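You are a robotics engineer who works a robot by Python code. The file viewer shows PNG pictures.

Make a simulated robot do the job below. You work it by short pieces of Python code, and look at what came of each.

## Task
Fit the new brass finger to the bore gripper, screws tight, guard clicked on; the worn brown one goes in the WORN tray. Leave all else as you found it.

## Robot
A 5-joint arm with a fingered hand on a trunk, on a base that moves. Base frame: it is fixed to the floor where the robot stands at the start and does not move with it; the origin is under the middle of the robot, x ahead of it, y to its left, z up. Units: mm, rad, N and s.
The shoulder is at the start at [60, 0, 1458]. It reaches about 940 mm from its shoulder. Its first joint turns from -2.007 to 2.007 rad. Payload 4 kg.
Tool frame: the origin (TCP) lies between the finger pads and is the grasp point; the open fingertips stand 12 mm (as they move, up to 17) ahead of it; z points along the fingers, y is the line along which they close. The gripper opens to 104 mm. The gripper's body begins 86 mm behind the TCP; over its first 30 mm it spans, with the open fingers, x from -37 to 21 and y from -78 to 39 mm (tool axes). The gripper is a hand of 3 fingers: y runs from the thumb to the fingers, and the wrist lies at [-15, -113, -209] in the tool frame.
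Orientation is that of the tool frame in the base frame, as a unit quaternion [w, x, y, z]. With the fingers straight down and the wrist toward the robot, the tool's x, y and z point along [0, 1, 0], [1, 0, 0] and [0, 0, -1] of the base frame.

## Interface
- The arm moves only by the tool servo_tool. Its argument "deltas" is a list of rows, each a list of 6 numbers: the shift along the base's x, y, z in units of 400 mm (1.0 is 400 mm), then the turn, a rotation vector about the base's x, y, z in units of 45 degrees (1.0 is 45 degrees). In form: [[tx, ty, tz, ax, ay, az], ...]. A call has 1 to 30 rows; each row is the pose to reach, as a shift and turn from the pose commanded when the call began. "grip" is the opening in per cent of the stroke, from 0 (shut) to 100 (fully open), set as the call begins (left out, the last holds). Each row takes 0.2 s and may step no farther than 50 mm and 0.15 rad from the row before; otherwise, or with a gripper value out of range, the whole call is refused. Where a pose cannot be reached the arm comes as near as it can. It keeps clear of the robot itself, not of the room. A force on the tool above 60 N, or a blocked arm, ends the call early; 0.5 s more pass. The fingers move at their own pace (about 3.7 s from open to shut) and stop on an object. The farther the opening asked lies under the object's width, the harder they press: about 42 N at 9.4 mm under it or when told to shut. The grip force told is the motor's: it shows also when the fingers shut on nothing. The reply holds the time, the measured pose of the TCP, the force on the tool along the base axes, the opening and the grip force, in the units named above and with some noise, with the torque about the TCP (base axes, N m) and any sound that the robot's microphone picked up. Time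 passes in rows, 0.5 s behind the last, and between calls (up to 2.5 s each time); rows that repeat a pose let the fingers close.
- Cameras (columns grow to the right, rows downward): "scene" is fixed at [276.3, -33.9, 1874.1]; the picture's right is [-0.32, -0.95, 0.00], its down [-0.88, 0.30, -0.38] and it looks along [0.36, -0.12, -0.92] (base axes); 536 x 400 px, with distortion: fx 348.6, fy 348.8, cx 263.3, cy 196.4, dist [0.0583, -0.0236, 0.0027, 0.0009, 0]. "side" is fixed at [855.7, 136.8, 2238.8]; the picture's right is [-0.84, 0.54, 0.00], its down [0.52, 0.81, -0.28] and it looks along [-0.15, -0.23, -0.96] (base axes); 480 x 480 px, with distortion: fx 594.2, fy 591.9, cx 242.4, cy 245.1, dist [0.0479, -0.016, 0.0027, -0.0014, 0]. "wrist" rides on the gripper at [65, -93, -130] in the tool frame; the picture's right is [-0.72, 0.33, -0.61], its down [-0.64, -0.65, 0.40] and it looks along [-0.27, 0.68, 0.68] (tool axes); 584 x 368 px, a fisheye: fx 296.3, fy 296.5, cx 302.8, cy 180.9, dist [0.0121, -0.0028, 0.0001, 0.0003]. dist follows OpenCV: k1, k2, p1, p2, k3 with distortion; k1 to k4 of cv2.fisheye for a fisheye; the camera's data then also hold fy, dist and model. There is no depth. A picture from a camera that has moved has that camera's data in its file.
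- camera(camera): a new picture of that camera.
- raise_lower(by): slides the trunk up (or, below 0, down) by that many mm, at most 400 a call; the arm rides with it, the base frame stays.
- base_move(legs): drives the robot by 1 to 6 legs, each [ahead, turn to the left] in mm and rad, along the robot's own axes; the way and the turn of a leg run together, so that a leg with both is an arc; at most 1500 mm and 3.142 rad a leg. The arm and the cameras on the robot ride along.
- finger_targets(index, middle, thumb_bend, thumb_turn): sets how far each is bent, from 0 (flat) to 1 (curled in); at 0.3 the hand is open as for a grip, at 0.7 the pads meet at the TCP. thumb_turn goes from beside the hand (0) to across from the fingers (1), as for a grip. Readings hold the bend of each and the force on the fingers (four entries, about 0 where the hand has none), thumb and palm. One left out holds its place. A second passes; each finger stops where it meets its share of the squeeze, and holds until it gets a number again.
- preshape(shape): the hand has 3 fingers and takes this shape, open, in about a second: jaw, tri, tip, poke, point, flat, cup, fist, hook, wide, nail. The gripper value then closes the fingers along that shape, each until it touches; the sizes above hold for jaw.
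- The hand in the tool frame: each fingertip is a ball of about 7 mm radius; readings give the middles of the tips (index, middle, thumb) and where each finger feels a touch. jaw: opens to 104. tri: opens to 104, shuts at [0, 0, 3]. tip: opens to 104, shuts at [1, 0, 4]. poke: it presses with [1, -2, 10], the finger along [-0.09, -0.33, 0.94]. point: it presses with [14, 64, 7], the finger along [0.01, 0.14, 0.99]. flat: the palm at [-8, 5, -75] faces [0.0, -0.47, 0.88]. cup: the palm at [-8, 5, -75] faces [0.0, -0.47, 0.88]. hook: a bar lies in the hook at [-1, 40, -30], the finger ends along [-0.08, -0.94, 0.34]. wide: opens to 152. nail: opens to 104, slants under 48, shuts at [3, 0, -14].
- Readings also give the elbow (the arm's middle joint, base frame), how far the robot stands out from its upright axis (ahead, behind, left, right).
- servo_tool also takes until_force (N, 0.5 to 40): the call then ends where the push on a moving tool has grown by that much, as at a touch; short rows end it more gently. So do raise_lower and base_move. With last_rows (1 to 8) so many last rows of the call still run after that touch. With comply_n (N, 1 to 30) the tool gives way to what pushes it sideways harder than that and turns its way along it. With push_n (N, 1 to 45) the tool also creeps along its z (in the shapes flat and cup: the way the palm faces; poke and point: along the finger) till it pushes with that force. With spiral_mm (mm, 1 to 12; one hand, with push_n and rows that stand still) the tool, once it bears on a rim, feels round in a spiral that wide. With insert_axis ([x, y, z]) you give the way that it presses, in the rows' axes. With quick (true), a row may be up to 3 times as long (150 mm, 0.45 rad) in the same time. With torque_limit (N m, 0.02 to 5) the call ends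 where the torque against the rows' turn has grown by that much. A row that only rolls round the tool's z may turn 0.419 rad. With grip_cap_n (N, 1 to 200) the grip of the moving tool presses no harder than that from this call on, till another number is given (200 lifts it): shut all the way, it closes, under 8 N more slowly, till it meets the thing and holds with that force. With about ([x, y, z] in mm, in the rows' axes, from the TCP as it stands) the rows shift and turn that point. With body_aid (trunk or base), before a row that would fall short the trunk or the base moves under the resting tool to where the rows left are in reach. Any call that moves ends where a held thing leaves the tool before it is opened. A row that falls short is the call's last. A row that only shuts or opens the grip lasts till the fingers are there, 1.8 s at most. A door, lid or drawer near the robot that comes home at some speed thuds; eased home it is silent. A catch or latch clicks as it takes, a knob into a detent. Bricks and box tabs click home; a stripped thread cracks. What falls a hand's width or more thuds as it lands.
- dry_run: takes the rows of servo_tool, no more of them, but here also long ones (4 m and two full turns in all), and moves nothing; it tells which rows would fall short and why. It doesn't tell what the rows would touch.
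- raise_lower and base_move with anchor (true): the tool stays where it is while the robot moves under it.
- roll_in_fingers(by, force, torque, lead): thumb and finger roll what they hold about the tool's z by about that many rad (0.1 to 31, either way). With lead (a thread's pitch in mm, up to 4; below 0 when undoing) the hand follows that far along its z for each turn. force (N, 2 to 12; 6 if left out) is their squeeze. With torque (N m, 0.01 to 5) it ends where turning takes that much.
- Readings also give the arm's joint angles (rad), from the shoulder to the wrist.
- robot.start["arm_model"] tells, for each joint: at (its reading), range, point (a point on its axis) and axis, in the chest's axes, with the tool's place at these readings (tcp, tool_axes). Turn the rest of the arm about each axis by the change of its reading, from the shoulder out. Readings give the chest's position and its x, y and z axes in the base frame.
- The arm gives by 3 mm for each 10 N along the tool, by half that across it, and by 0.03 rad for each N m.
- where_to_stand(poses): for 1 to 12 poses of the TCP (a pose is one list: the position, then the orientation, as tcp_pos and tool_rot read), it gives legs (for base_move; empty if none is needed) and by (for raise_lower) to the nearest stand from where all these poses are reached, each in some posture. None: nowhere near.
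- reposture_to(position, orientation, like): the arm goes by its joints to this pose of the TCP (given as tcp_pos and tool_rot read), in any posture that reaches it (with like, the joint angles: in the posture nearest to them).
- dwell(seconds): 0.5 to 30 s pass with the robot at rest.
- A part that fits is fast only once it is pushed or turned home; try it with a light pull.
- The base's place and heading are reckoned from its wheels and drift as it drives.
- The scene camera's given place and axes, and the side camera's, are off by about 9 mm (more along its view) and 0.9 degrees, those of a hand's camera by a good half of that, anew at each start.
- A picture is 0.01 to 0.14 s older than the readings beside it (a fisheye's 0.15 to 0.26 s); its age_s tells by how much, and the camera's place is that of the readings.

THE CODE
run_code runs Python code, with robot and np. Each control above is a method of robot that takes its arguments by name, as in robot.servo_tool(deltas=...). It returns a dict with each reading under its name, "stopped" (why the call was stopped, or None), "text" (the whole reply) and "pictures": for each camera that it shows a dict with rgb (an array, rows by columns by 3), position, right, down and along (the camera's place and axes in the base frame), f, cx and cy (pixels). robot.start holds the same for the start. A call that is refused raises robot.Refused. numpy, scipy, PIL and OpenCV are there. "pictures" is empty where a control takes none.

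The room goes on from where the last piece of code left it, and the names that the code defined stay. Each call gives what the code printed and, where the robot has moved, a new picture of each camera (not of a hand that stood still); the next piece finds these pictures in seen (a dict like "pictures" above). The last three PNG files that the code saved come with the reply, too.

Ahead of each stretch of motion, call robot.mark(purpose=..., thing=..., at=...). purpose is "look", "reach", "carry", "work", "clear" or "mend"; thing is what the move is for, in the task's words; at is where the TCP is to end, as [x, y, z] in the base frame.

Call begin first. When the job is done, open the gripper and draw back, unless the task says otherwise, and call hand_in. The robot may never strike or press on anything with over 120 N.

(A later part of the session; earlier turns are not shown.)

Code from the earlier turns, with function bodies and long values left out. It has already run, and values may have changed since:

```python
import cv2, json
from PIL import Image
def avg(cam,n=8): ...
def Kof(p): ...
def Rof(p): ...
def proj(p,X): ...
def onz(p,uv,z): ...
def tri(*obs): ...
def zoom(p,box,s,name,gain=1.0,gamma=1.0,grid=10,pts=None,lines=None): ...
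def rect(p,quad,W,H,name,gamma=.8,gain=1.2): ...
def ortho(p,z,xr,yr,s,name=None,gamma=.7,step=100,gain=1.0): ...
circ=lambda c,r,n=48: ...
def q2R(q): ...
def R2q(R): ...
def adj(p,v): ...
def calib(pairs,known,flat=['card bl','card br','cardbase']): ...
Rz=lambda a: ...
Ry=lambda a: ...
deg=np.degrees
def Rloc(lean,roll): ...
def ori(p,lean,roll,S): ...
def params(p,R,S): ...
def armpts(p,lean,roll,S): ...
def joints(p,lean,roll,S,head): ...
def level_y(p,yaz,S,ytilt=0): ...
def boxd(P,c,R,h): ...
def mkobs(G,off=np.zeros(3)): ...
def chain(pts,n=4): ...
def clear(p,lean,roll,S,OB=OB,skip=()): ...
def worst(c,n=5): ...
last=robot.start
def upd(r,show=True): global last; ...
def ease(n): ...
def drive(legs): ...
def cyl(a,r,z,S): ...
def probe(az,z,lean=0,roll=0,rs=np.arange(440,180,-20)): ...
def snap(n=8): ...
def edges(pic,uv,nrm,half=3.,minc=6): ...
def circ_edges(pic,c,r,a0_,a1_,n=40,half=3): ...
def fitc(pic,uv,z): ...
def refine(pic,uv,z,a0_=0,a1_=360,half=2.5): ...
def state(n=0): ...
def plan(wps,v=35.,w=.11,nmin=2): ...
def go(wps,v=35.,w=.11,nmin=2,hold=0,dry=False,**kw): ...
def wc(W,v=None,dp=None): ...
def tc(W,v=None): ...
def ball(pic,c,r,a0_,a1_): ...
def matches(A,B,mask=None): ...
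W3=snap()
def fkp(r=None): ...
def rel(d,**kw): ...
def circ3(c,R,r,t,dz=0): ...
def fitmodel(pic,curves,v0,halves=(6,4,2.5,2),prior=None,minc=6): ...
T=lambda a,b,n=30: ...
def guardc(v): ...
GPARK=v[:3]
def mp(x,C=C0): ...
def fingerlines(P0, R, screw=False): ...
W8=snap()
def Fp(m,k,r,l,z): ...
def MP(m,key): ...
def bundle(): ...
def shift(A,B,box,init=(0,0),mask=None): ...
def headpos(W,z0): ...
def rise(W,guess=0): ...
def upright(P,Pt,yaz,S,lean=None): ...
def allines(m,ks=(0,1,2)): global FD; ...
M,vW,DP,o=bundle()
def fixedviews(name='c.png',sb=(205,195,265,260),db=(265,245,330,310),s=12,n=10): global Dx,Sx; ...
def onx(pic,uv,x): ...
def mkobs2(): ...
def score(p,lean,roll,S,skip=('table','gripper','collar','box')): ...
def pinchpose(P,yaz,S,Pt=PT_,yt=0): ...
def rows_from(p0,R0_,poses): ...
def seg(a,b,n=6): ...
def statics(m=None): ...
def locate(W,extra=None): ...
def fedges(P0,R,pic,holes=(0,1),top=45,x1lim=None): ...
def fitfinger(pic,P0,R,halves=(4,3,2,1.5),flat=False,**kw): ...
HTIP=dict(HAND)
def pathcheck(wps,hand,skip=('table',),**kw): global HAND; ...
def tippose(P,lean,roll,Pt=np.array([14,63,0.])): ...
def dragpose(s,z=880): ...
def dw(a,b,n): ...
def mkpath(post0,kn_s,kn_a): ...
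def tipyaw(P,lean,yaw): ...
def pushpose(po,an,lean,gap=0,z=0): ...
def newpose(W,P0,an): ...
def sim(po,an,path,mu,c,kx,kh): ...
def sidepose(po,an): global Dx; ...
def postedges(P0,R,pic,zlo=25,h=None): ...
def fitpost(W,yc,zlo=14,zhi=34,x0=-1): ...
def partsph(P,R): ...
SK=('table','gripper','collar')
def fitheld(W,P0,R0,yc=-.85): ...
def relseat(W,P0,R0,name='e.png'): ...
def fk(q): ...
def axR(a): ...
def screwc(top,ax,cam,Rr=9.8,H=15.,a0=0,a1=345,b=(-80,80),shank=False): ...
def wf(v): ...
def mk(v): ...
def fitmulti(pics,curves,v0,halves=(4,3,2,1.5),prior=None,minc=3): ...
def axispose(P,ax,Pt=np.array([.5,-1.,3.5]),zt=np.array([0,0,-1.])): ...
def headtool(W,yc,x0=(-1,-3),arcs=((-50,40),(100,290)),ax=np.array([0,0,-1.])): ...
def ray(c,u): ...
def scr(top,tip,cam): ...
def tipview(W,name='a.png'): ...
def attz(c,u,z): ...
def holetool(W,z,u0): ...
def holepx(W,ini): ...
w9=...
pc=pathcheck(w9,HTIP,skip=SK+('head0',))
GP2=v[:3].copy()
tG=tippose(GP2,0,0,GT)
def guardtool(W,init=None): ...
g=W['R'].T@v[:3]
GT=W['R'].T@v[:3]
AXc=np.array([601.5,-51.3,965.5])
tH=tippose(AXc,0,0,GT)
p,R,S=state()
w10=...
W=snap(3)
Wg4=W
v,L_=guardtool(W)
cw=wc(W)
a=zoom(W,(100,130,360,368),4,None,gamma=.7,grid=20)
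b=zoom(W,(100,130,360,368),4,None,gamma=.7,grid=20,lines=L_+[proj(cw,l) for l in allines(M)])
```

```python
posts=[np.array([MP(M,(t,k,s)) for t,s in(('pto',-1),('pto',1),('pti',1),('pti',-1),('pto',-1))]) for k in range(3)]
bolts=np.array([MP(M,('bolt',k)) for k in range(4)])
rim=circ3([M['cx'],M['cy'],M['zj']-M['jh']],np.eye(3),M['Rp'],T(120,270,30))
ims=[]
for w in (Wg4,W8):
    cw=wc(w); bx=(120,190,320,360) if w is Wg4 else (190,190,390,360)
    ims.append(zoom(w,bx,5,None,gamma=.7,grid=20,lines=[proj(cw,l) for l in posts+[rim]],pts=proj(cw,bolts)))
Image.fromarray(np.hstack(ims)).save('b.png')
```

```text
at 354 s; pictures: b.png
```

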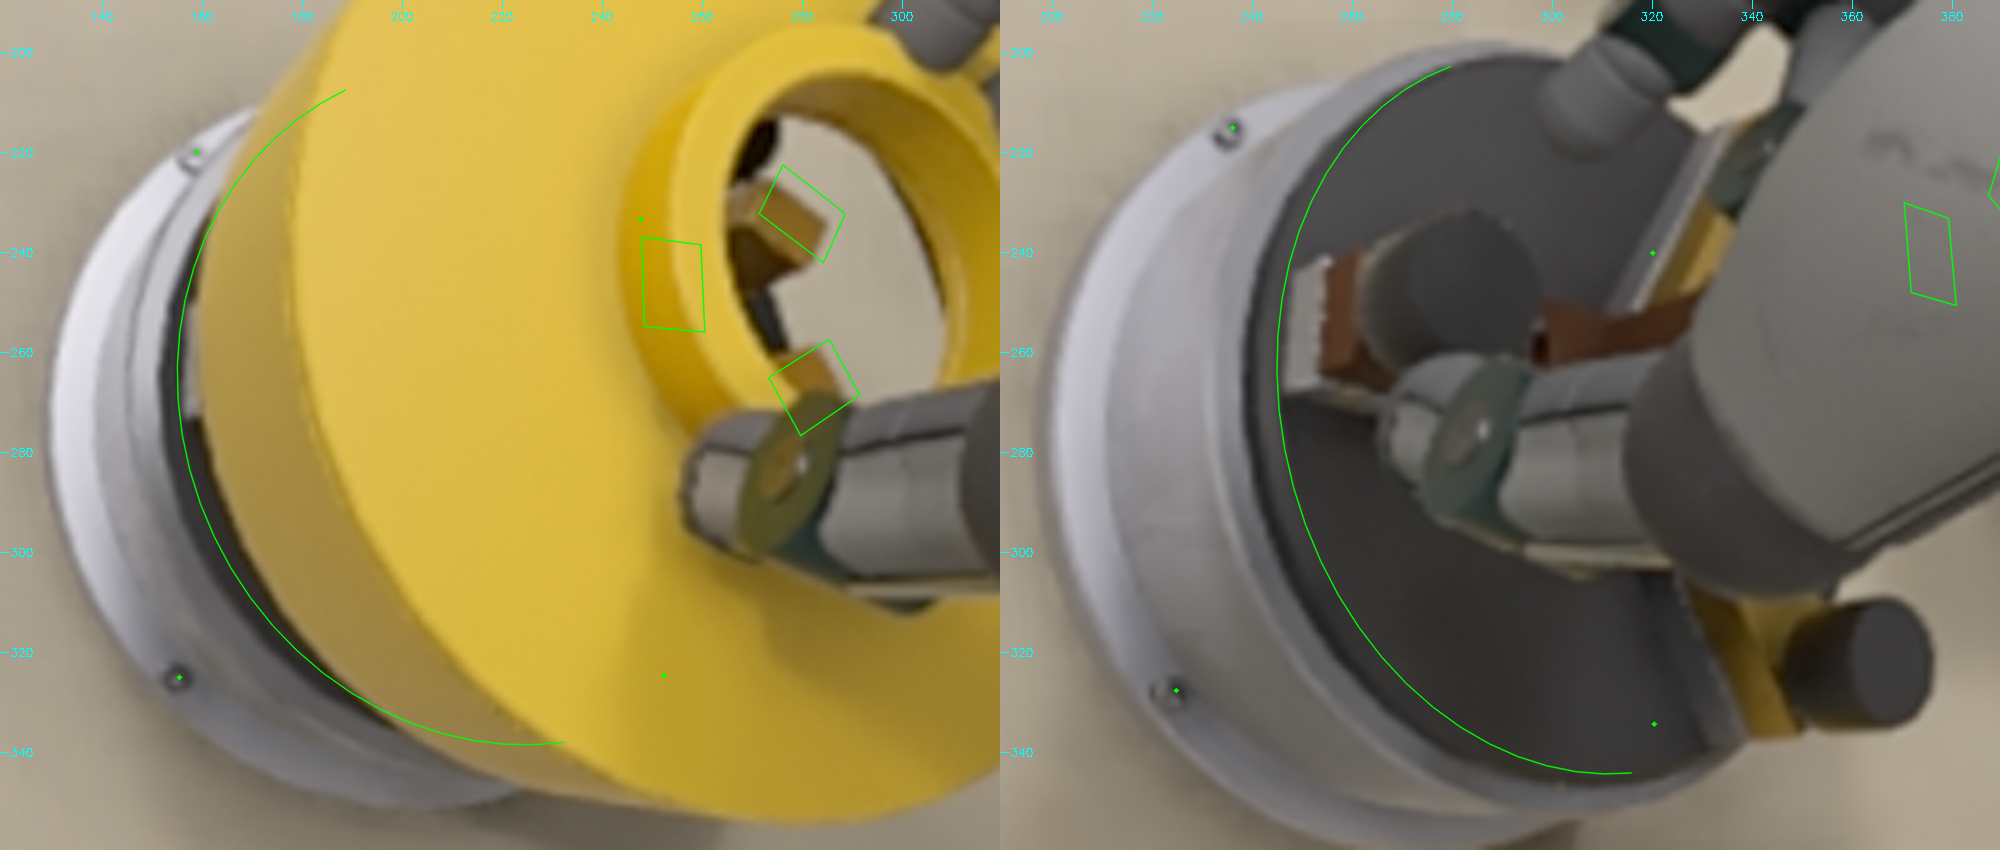

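```python
p,R,S=state()
r=go([(p+[-.5,.8,-4],0,0),(p+[-.5,.8,-46],0,0)],v=4.5,w=.08,until_force=5)
W=snap(3); Wg5=W; v,L_=guardtool(W); cw=wc(W)
print('guard centre',W['p']+v[:3],'fk',fk(last['joint angles'])[0]+v[:3])
bx=(120,150,360,368)
Image.fromarray(np.hstack([zoom(W,bx,4,None,gamma=.7,grid=20,pts=proj(cw,bolts)),zoom(W3,bx,4,None,gamma=.7,grid=20,pts=proj(wc(W3),bolts))])).save('c.png'); print(W3['p'])
```

```text
time_s: 356.6 | tcp_pos: [602.3, -50.7, 980.7] | wrist_force: [-5.0, -1.4, -2.4] | torque: [-0.1, 0.06, -0.02] | width: 40.8 | grip_force: 35.2 | shape: jaw | bend: [0.52, 0.52, 0.55, 1.0] | finger forces: [21.9, 10.6, 0.1, 0.0, 35.3, 0.0] | fingertips: [[5.7, 29.9, 4.0], [-11.6, 29.6, 4.0], [0.0, -34.1, 3.4]] | joint angles: [-0.604, 1.267, 0.0, 2.34, 0.0, -1.11, 0.003]
   >> stopped in row 11: the force on the tool changed by as much as was asked; the commanded pose now lies on the row's line, as far along as the tool got ['touch: [[5.9, 26.2, 4.4], [-8.9, 25.8, 3.6], [2.2, -28.9, 2.3]]', "joints allow a turn about the tool's z of: [0.0, 0.0]", 'heard: snap', "stopped in row 11: the force on the tool changed by as much as was asked; the commanded pose now lies on the row's line, as far along as the tool got"]
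STOP stopped in row 11: the force on the tool changed by as much as was asked; the commanded pose now lies on the row's line, as far along as the tool got
guard in tool [ 0.4 -2.5 13.3] tilt [0.2 0.6] [ 22.2  14.  -48. ] 0.12 88
guard centre [600.505 -52.438 967.411] fk [600.016 -52.42  968.391]
[604.4 -47.7 976.7]
at 357 s; pictures: scene, wrist, side, c.png
```

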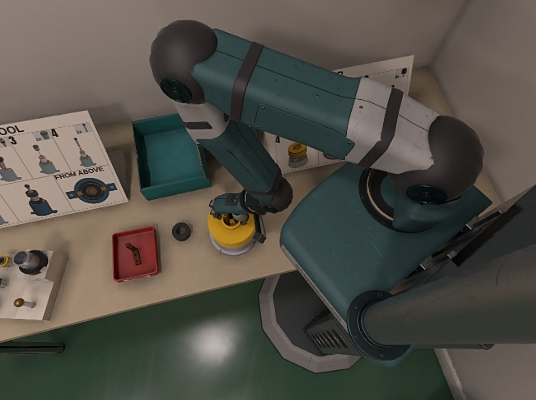

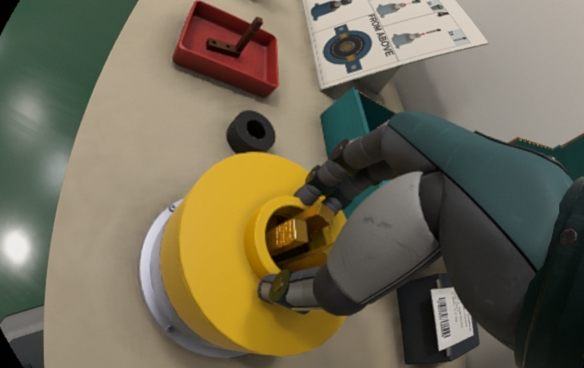

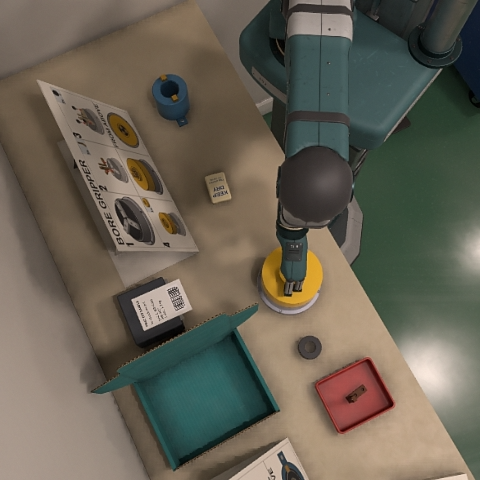

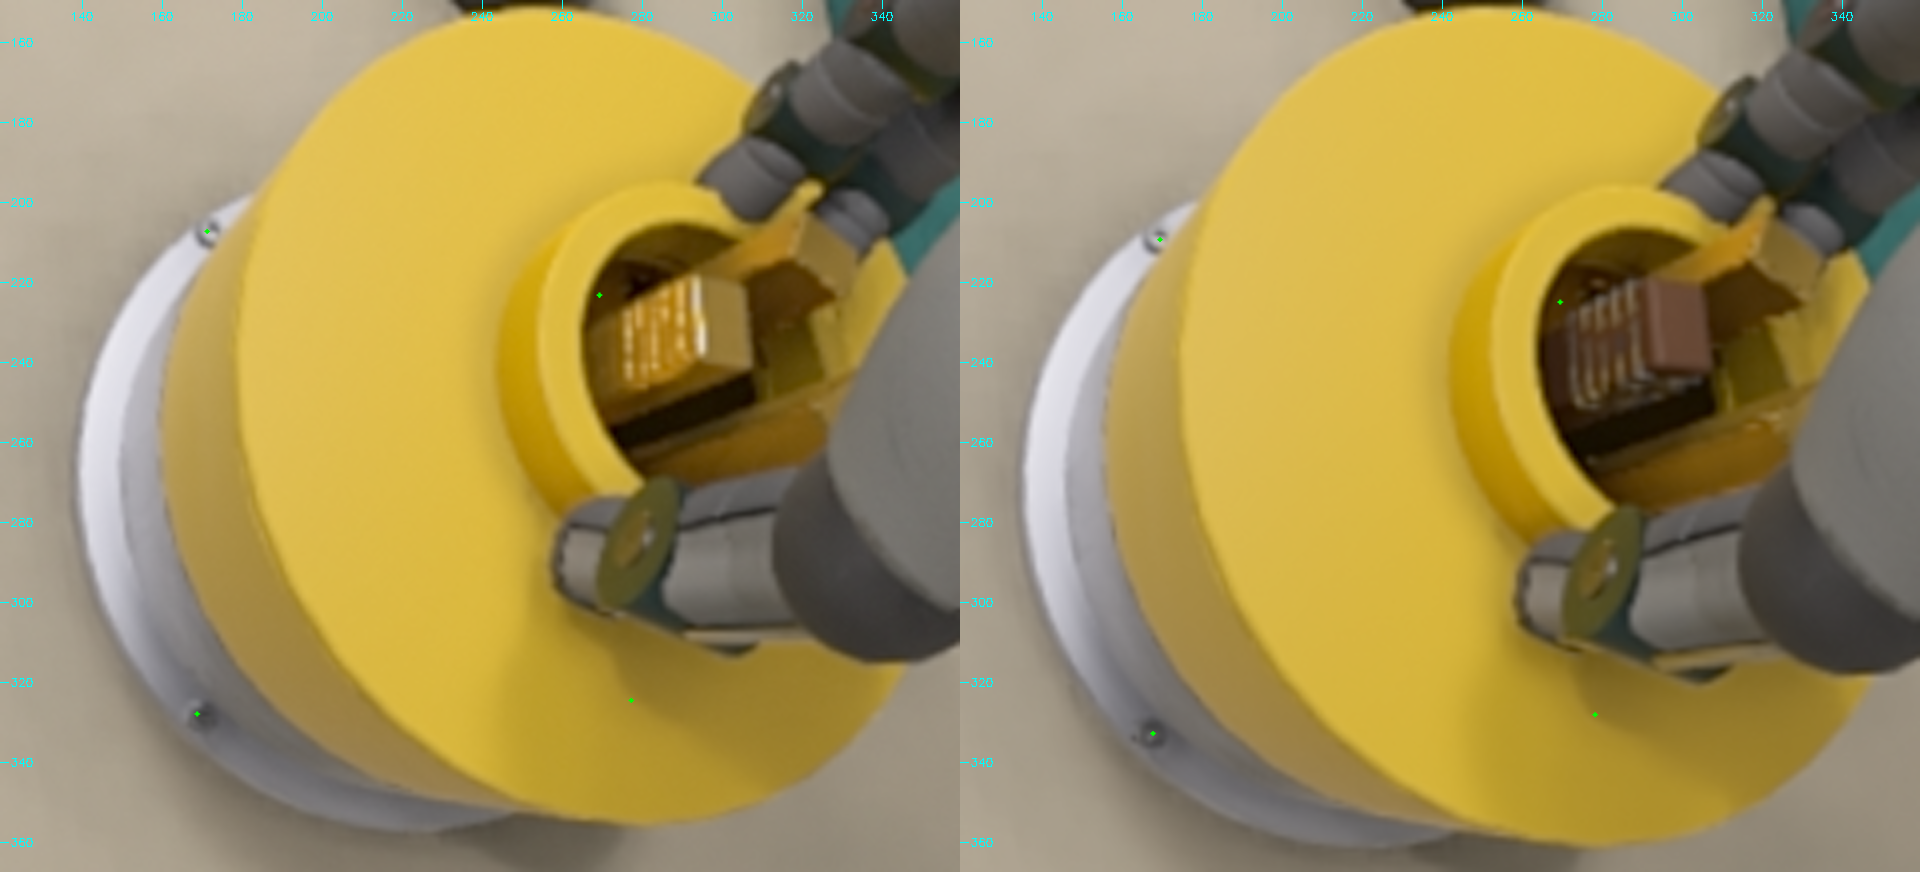

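```python
p,R,S=state()
robot.mark(purpose='work',thing='guard',at=[float(x) for x in p+[-.5,0,-2]])
r=go([(p+[-.6,-.2,-4],0,0)],v=1.5,hold=2,until_force=12)
z1=fk(last['joint angles'])[0]; print(z1)
```

```text
time_s: 357.8 | tcp_pos: [600.2, -50.7, 979.1] | wrist_force: [-4.9, -1.0, 8.9] | torque: [-0.07, 0.1, 0.04] | width: 40.8 | grip_force: 35.0 | shape: jaw | bend: [0.52, 0.52, 0.55, 1.0] | finger forces: [21.9, 10.7, 0.0, 0.0, 36.0, 0.0] | fingertips: [[5.7, 29.9, 4.0], [-11.6, 29.6, 4.0], [0.0, -34.1, 3.4]] | joint angles: [-0.604, 1.271, 0.0, 2.337, 0.0, -1.112, 0.003]
   >> None ['mean force: [-4.4, -1.61, 9.06]', 'touch: [[5.9, 27.3, 3.6], [-9.3, 26.1, 4.3], [2.0, -29.0, 4.0]]', "joints allow a turn about the tool's z of: [0.0, 0.0]"]
[601.892 -50.572 980.579]
at 358 s; pictures: scene, wrist, side
```

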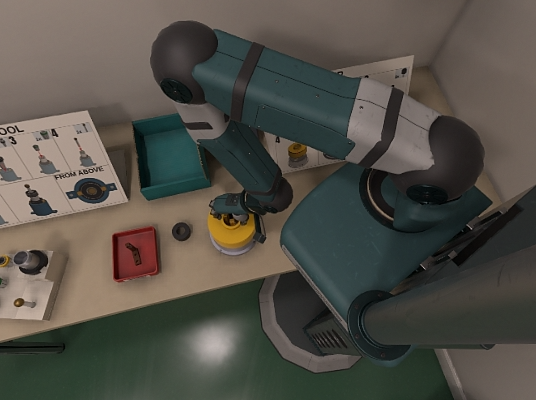

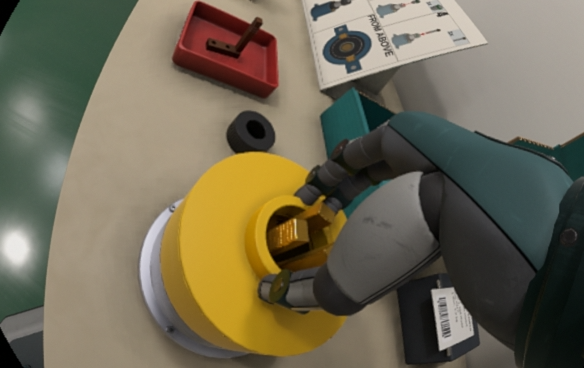

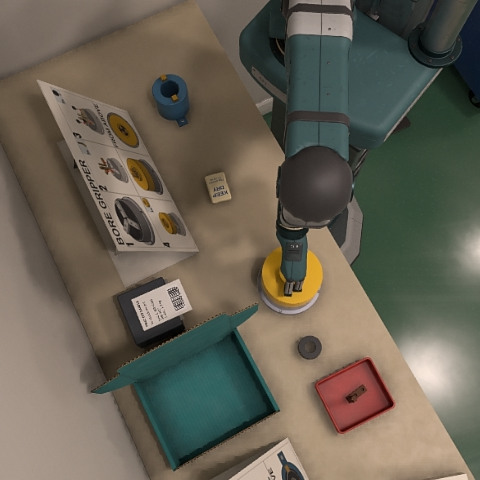

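```python
r=rel([-.4,-.1,4.9],v=1.8,hold=2)
print(fk(last['joint angles'])[0])
W=snap(2); Wg6=W
print('flange shift px',shift(Wg5,W,(135,230,158,300)),'guard shift px',shift(Wg5,W,(240,215,268,260)))
```

```text
time_s: 358.9 | tcp_pos: [601.5, -50.1, 981.5] | wrist_force: [-4.1, -0.8, -2.1] | torque: [-0.06, 0.05, 0.02] | width: 40.8 | grip_force: 35.0 | shape: jaw | bend: [0.52, 0.52, 0.55, 1.0] | finger forces: [22.0, 10.9, 0.0, 0.0, 35.3, 0.0] | fingertips: [[5.7, 29.9, 4.0], [-11.6, 29.6, 4.0], [0.0, -34.1, 3.4]] | joint angles: [-0.604, 1.267, 0.0, 2.34, 0.0, -1.112, 0.003]
   >> None ['mean force: [-3.93, -0.75, -1.88]', 'touch: [[6.5, 27.1, 4.5], [-9.5, 25.7, 3.5], [2.2, -29.2, 2.9]]', "joints allow a turn about the tool's z of: [0.0, 0.0]"]
[602.057 -50.343 981.907]
flange shift px [0.066 0.058] guard shift px [ 0.005 -0.077]
at 359 s; pictures: scene, wrist, side
```

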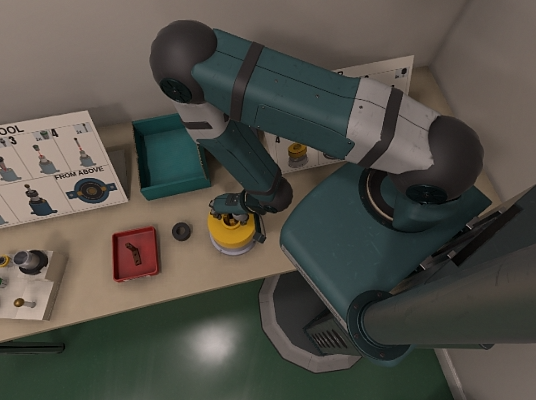

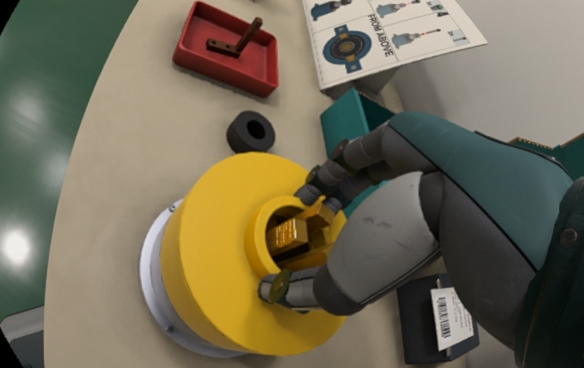

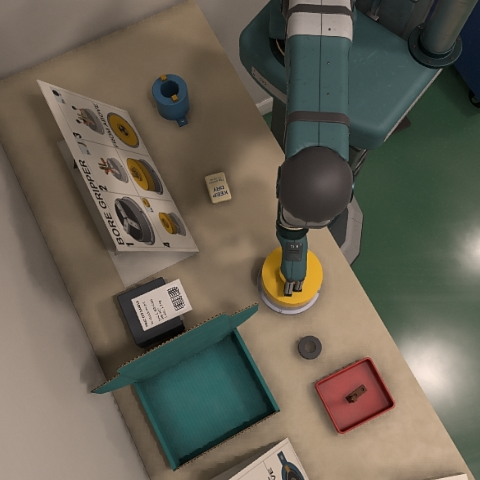

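```python
r=rel([-.2,0,1.5],v=1.,hold=2)
print(fk(last['joint angles'])[0])
W=snap(2); Wg7=W
print('flange shift px',shift(Wg5,W,(135,230,158,300)),'guard shift px',shift(Wg5,W,(240,215,268,260)))
```

```text
time_s: 359.8 | tcp_pos: [601.3, -50.0, 981.7] | wrist_force: [-2.4, -0.6, -6.5] | torque: [-0.06, 0.05, 0.02] | width: 40.7 | grip_force: 34.7 | shape: jaw | bend: [0.52, 0.52, 0.55, 1.0] | finger forces: [21.9, 10.8, 0.0, 0.0, 35.0, 0.0] | fingertips: [[5.7, 29.9, 4.0], [-11.6, 29.6, 4.0], [0.0, -34.1, 3.4]] | joint angles: [-0.606, 1.267, 0.0, 2.342, 0.0, -1.112, 0.005]
   >> None ['mean force: [-1.51, -2.34, -6.03]', 'touch: [[6.6, 27.5, 3.2], [-8.7, 26.7, 4.4], [1.7, -29.0, 2.1]]', "joints allow a turn about the tool's z of: [0.0, 0.0]"]
[600.838 -50.81  981.951]
flange shift px [0.322 0.374] guard shift px [0.035 0.124]
at 360 s; pictures: scene, wrist, side
```

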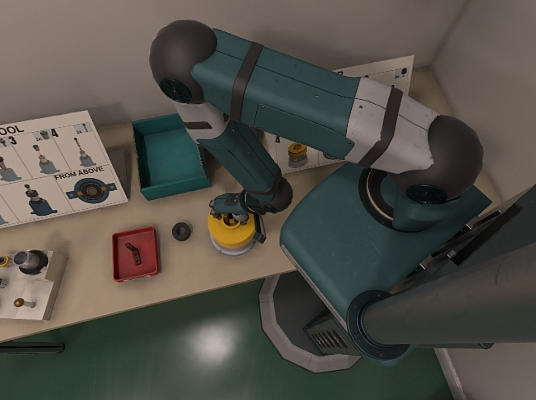

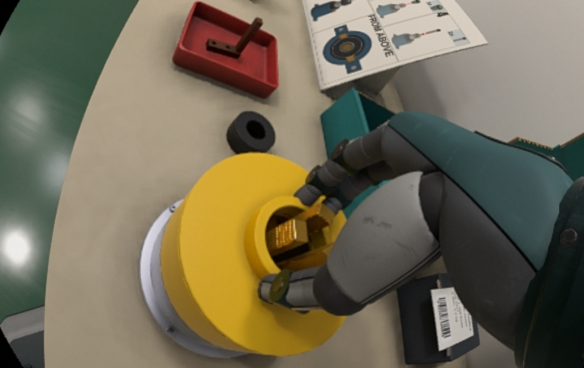

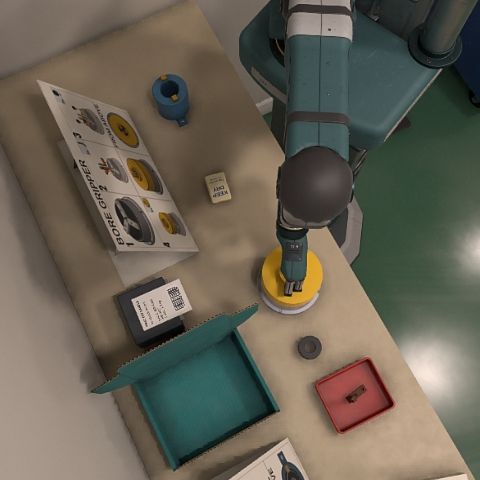

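```python
p,R,S=state()
robot.mark(purpose='clear',thing='guard',at=[545.,70.,1130.])
upd(robot.servo_tool(deltas=[[0,0,-1.7/400,0,0,0]]*5,grip=75))
p,R,S=state()
if last['width']>62 and max(last['finger forces'])<1:
    w11=[(p+[0,0,55],0,0),((594,-22,1075),0,0),((545,70,1130),0,0)]
    print([armpts(np.array(q[0],float),0,0,S)[-1].round() for q in w11])
    r=go(w11,v=25,w=.08,grip=85)
Sx=avg('scene',4); Dx=avg('side',4); W=snap(2)
s0=robot.start['pictures']
Image.fromarray(cv2.resize(np.hstack([s0['side']['rgb'],Dx['rgb']]),None,fx=2,fy=2,interpolation=cv2.INTER_CUBIC)).save('a.png')
Image.fromarray(cv2.resize(np.hstack([s0['scene']['rgb'],Sx['rgb']]),None,fx=1.8,fy=1.8,interpolation=cv2.INTER_CUBIC)).save('b.png')
Image.fromarray(np.hstack([zoom(s0['side'],(250,238,335,323),9,None,gamma=.7),zoom(Dx,(250,238,335,323),9,None,gamma=.7)])).save('c.png')
```

```text
time_s: 361.1 | tcp_pos: [601.0, -49.7, 980.4] | wrist_force: [0.5, -0.7, -1.3] | torque: [0.0, 0.02, 0.03] | width: 78.2 | grip_force: 0.0 | shape: jaw | bend: [0.4, 0.4, 0.41, 0.99] | finger forces: [0.0, 0.0, 0.0, 0.0, 0.0, 0.1] | fingertips: [[5.6, 47.0, 3.8], [-10.6, 47.5, 4.1], [0.5, -47.1, 3.4]] | joint angles: [-0.604, 1.267, 0.0, 2.34, 0.0, -1.117, 0.003]
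   >> None ['mean force: [-0.3, 0.22, -0.42]', "joints allow a turn about the tool's z of: [0.0, 0.0]"]
[np.float64(299.0), np.float64(288.0), np.float64(318.0)]
time_s: 363.4 | tcp_pos: [544.9, 69.6, 1131.0] | wrist_force: [-0.5, 0.1, 0.3] | torque: [-0.02, -0.01, 0.02] | width: 89.7 | grip_force: 0.0 | shape: jaw | bend: [0.36, 0.36, 0.36, 0.98] | finger forces: [0.0, 0.1, 0.0, 0.0, 0.1, 0.0] | fingertips: [[5.5, 50.9, 3.7], [-11.7, 51.3, 3.7], [-0.2, -51.9, 2.8]] | joint angles: [-0.894, 0.695, 0.0, 2.41, 0.0, -0.606, -0.002]
   >> None ["joints allow a turn about the tool's z of: [0.0, 0.0]"]
at 363 s; pictures: scene, wrist, side, a.png, b.png, c.png
```

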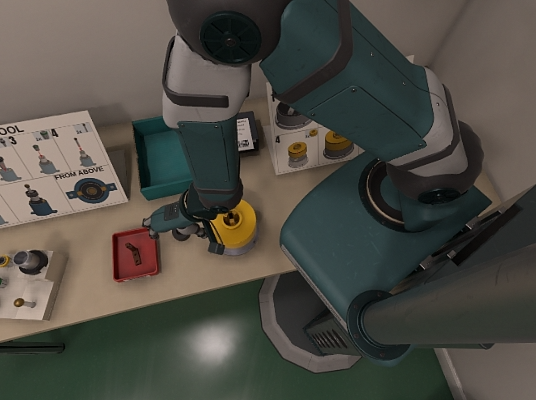

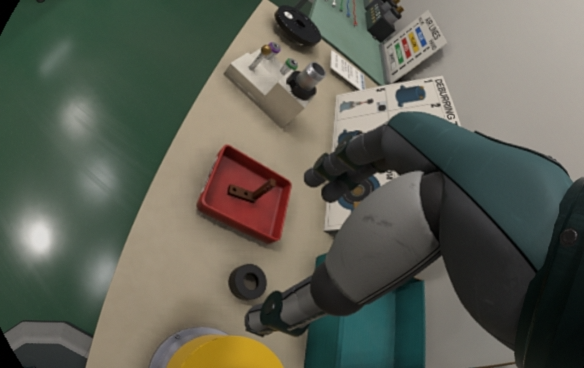

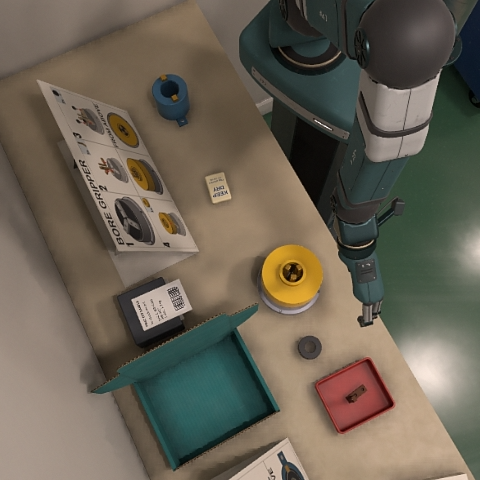

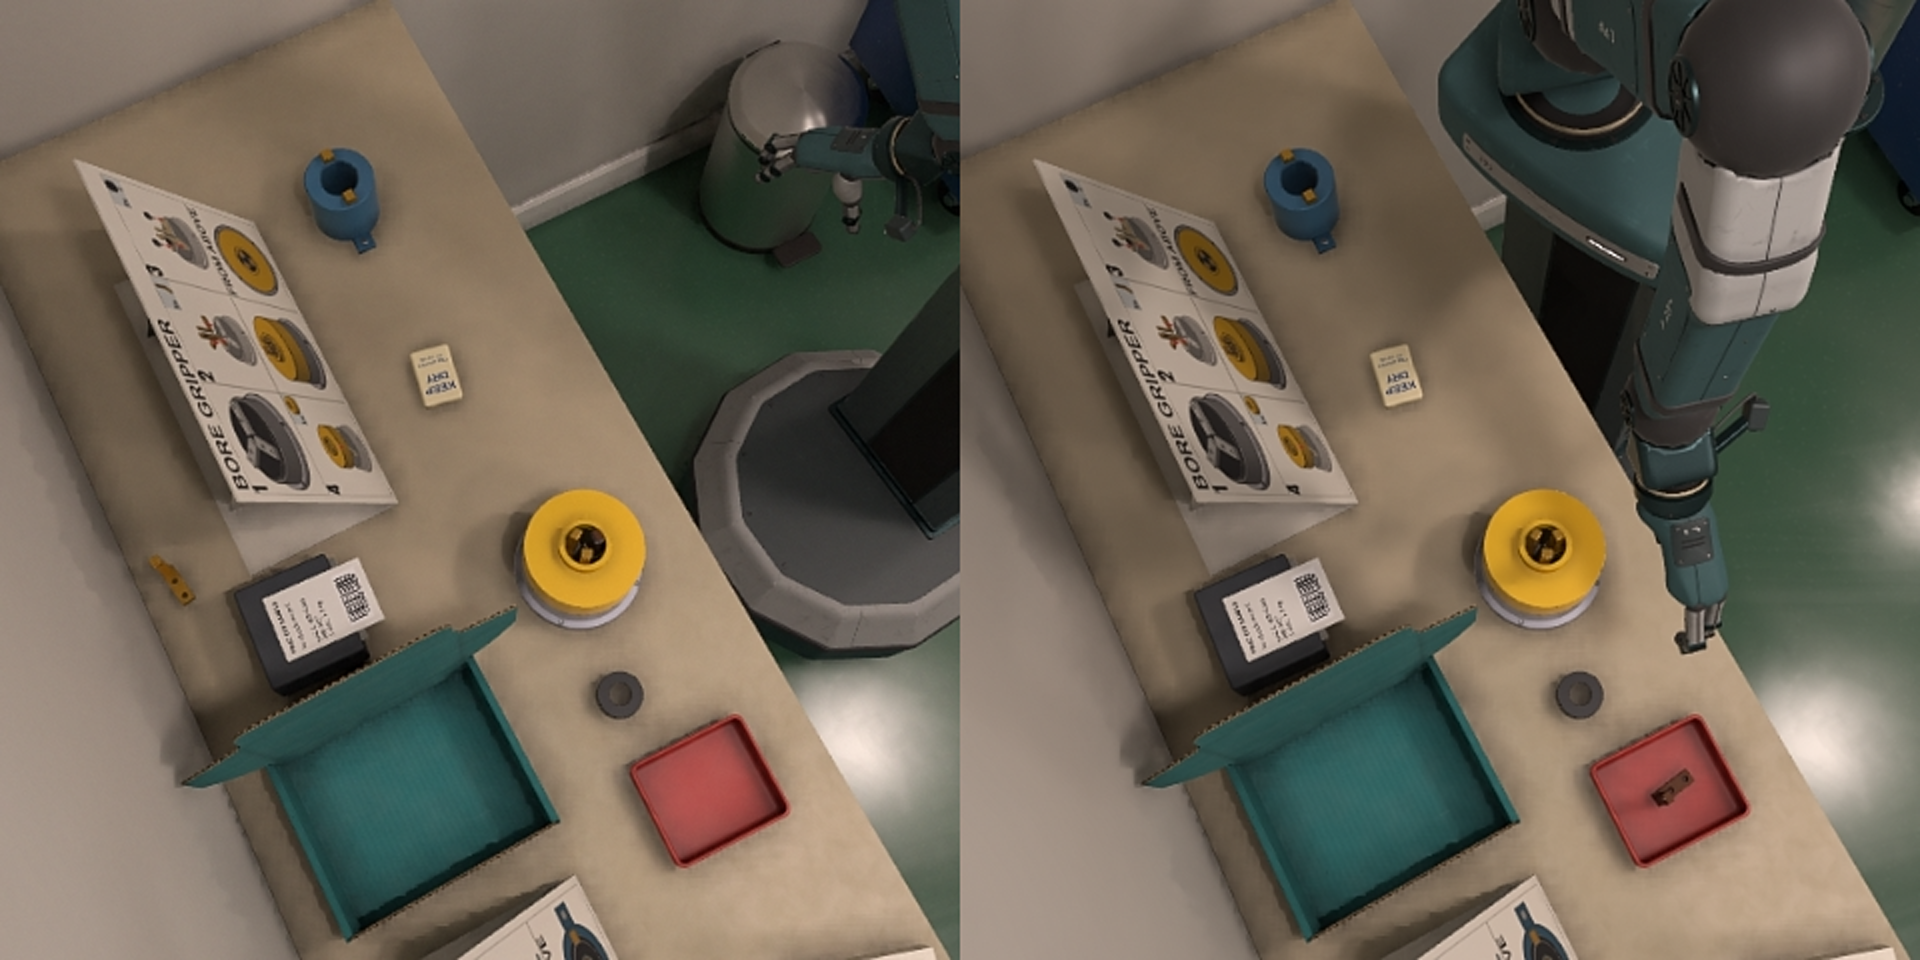

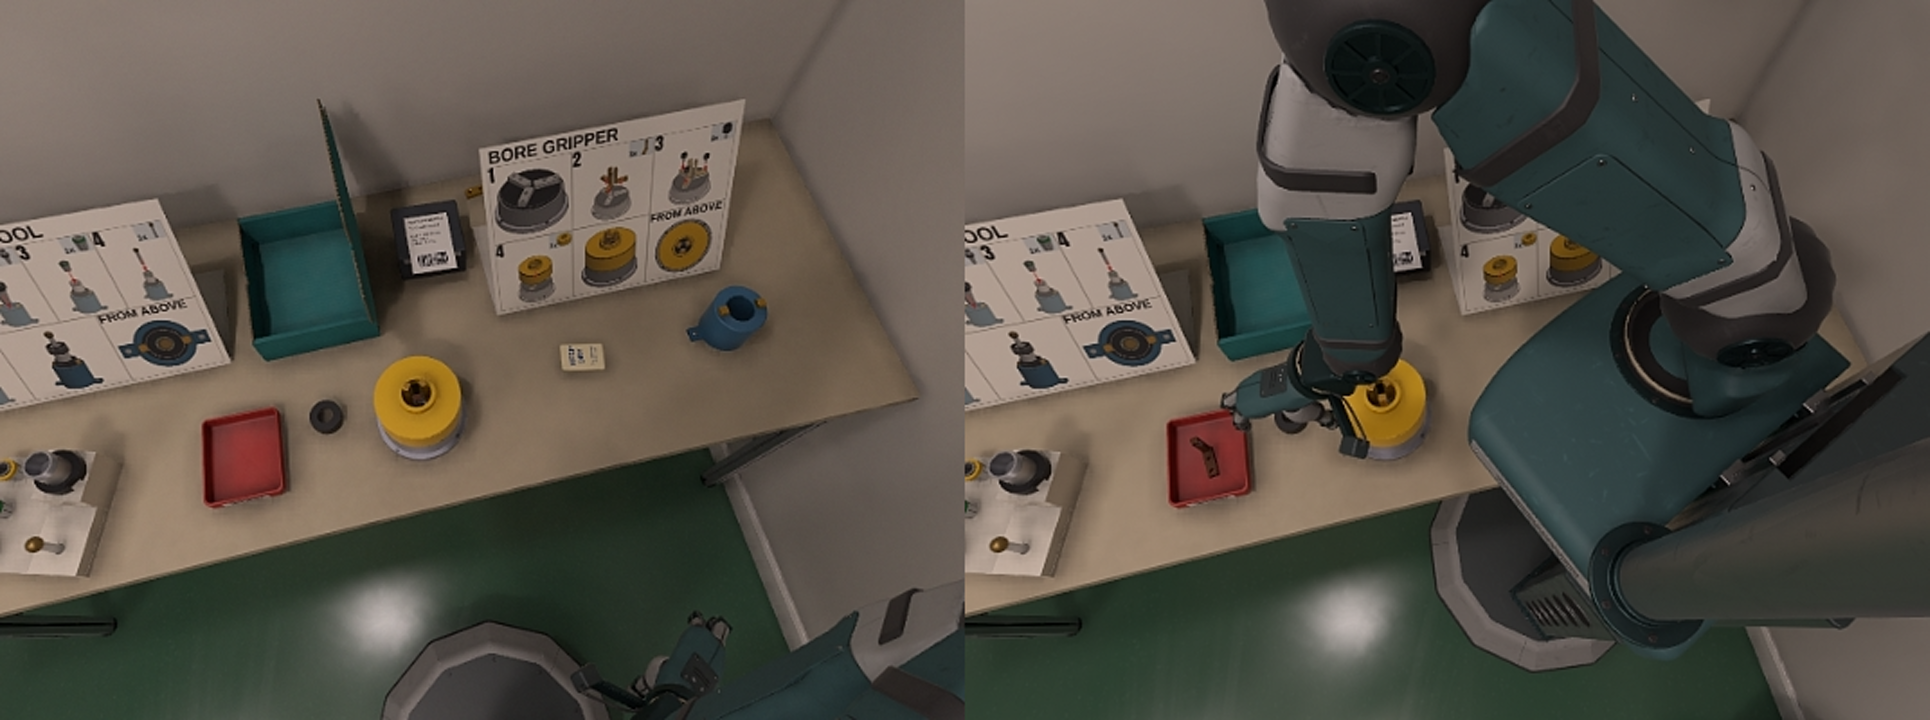

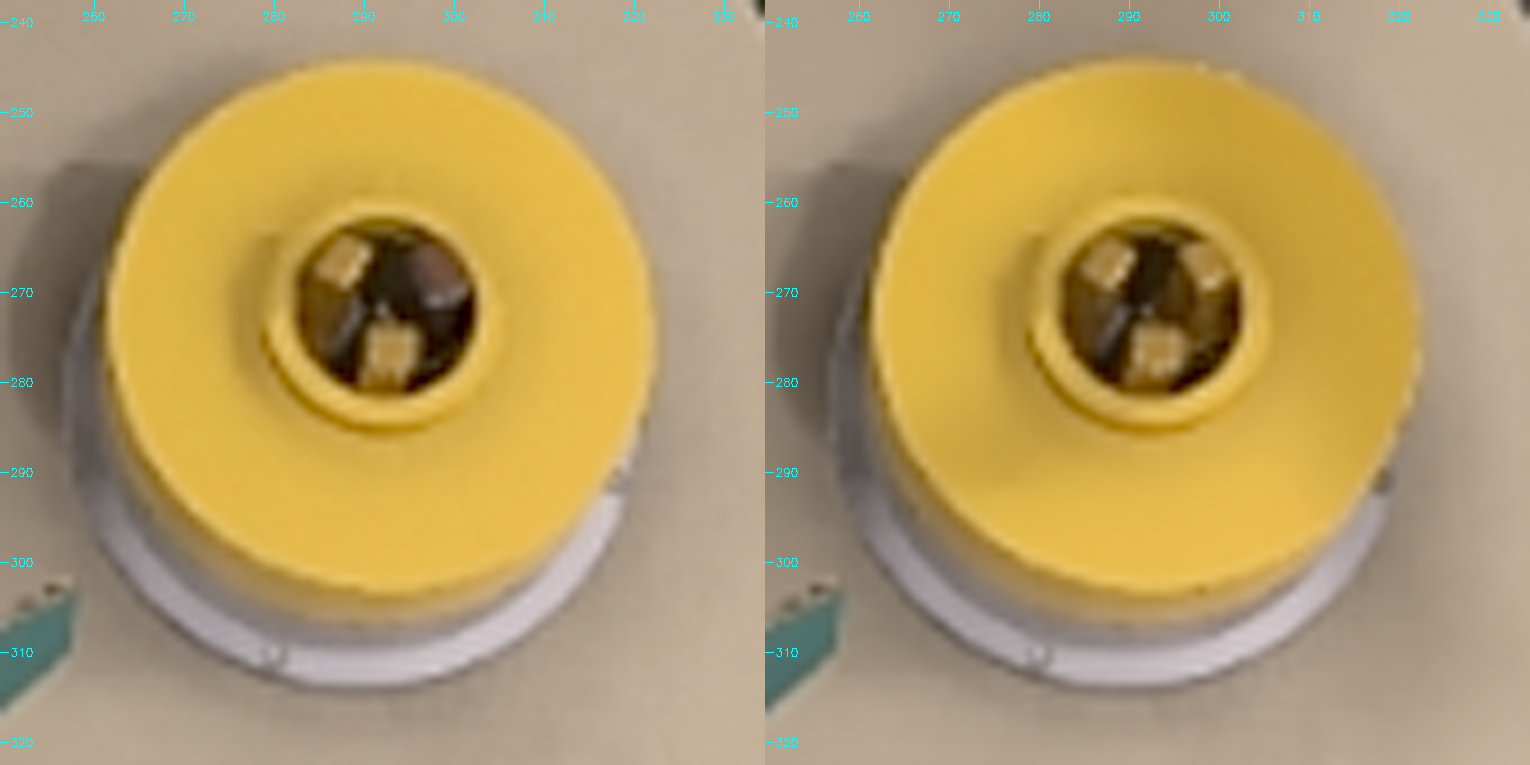

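Request:
hand_in()

```text
Handed in.
```

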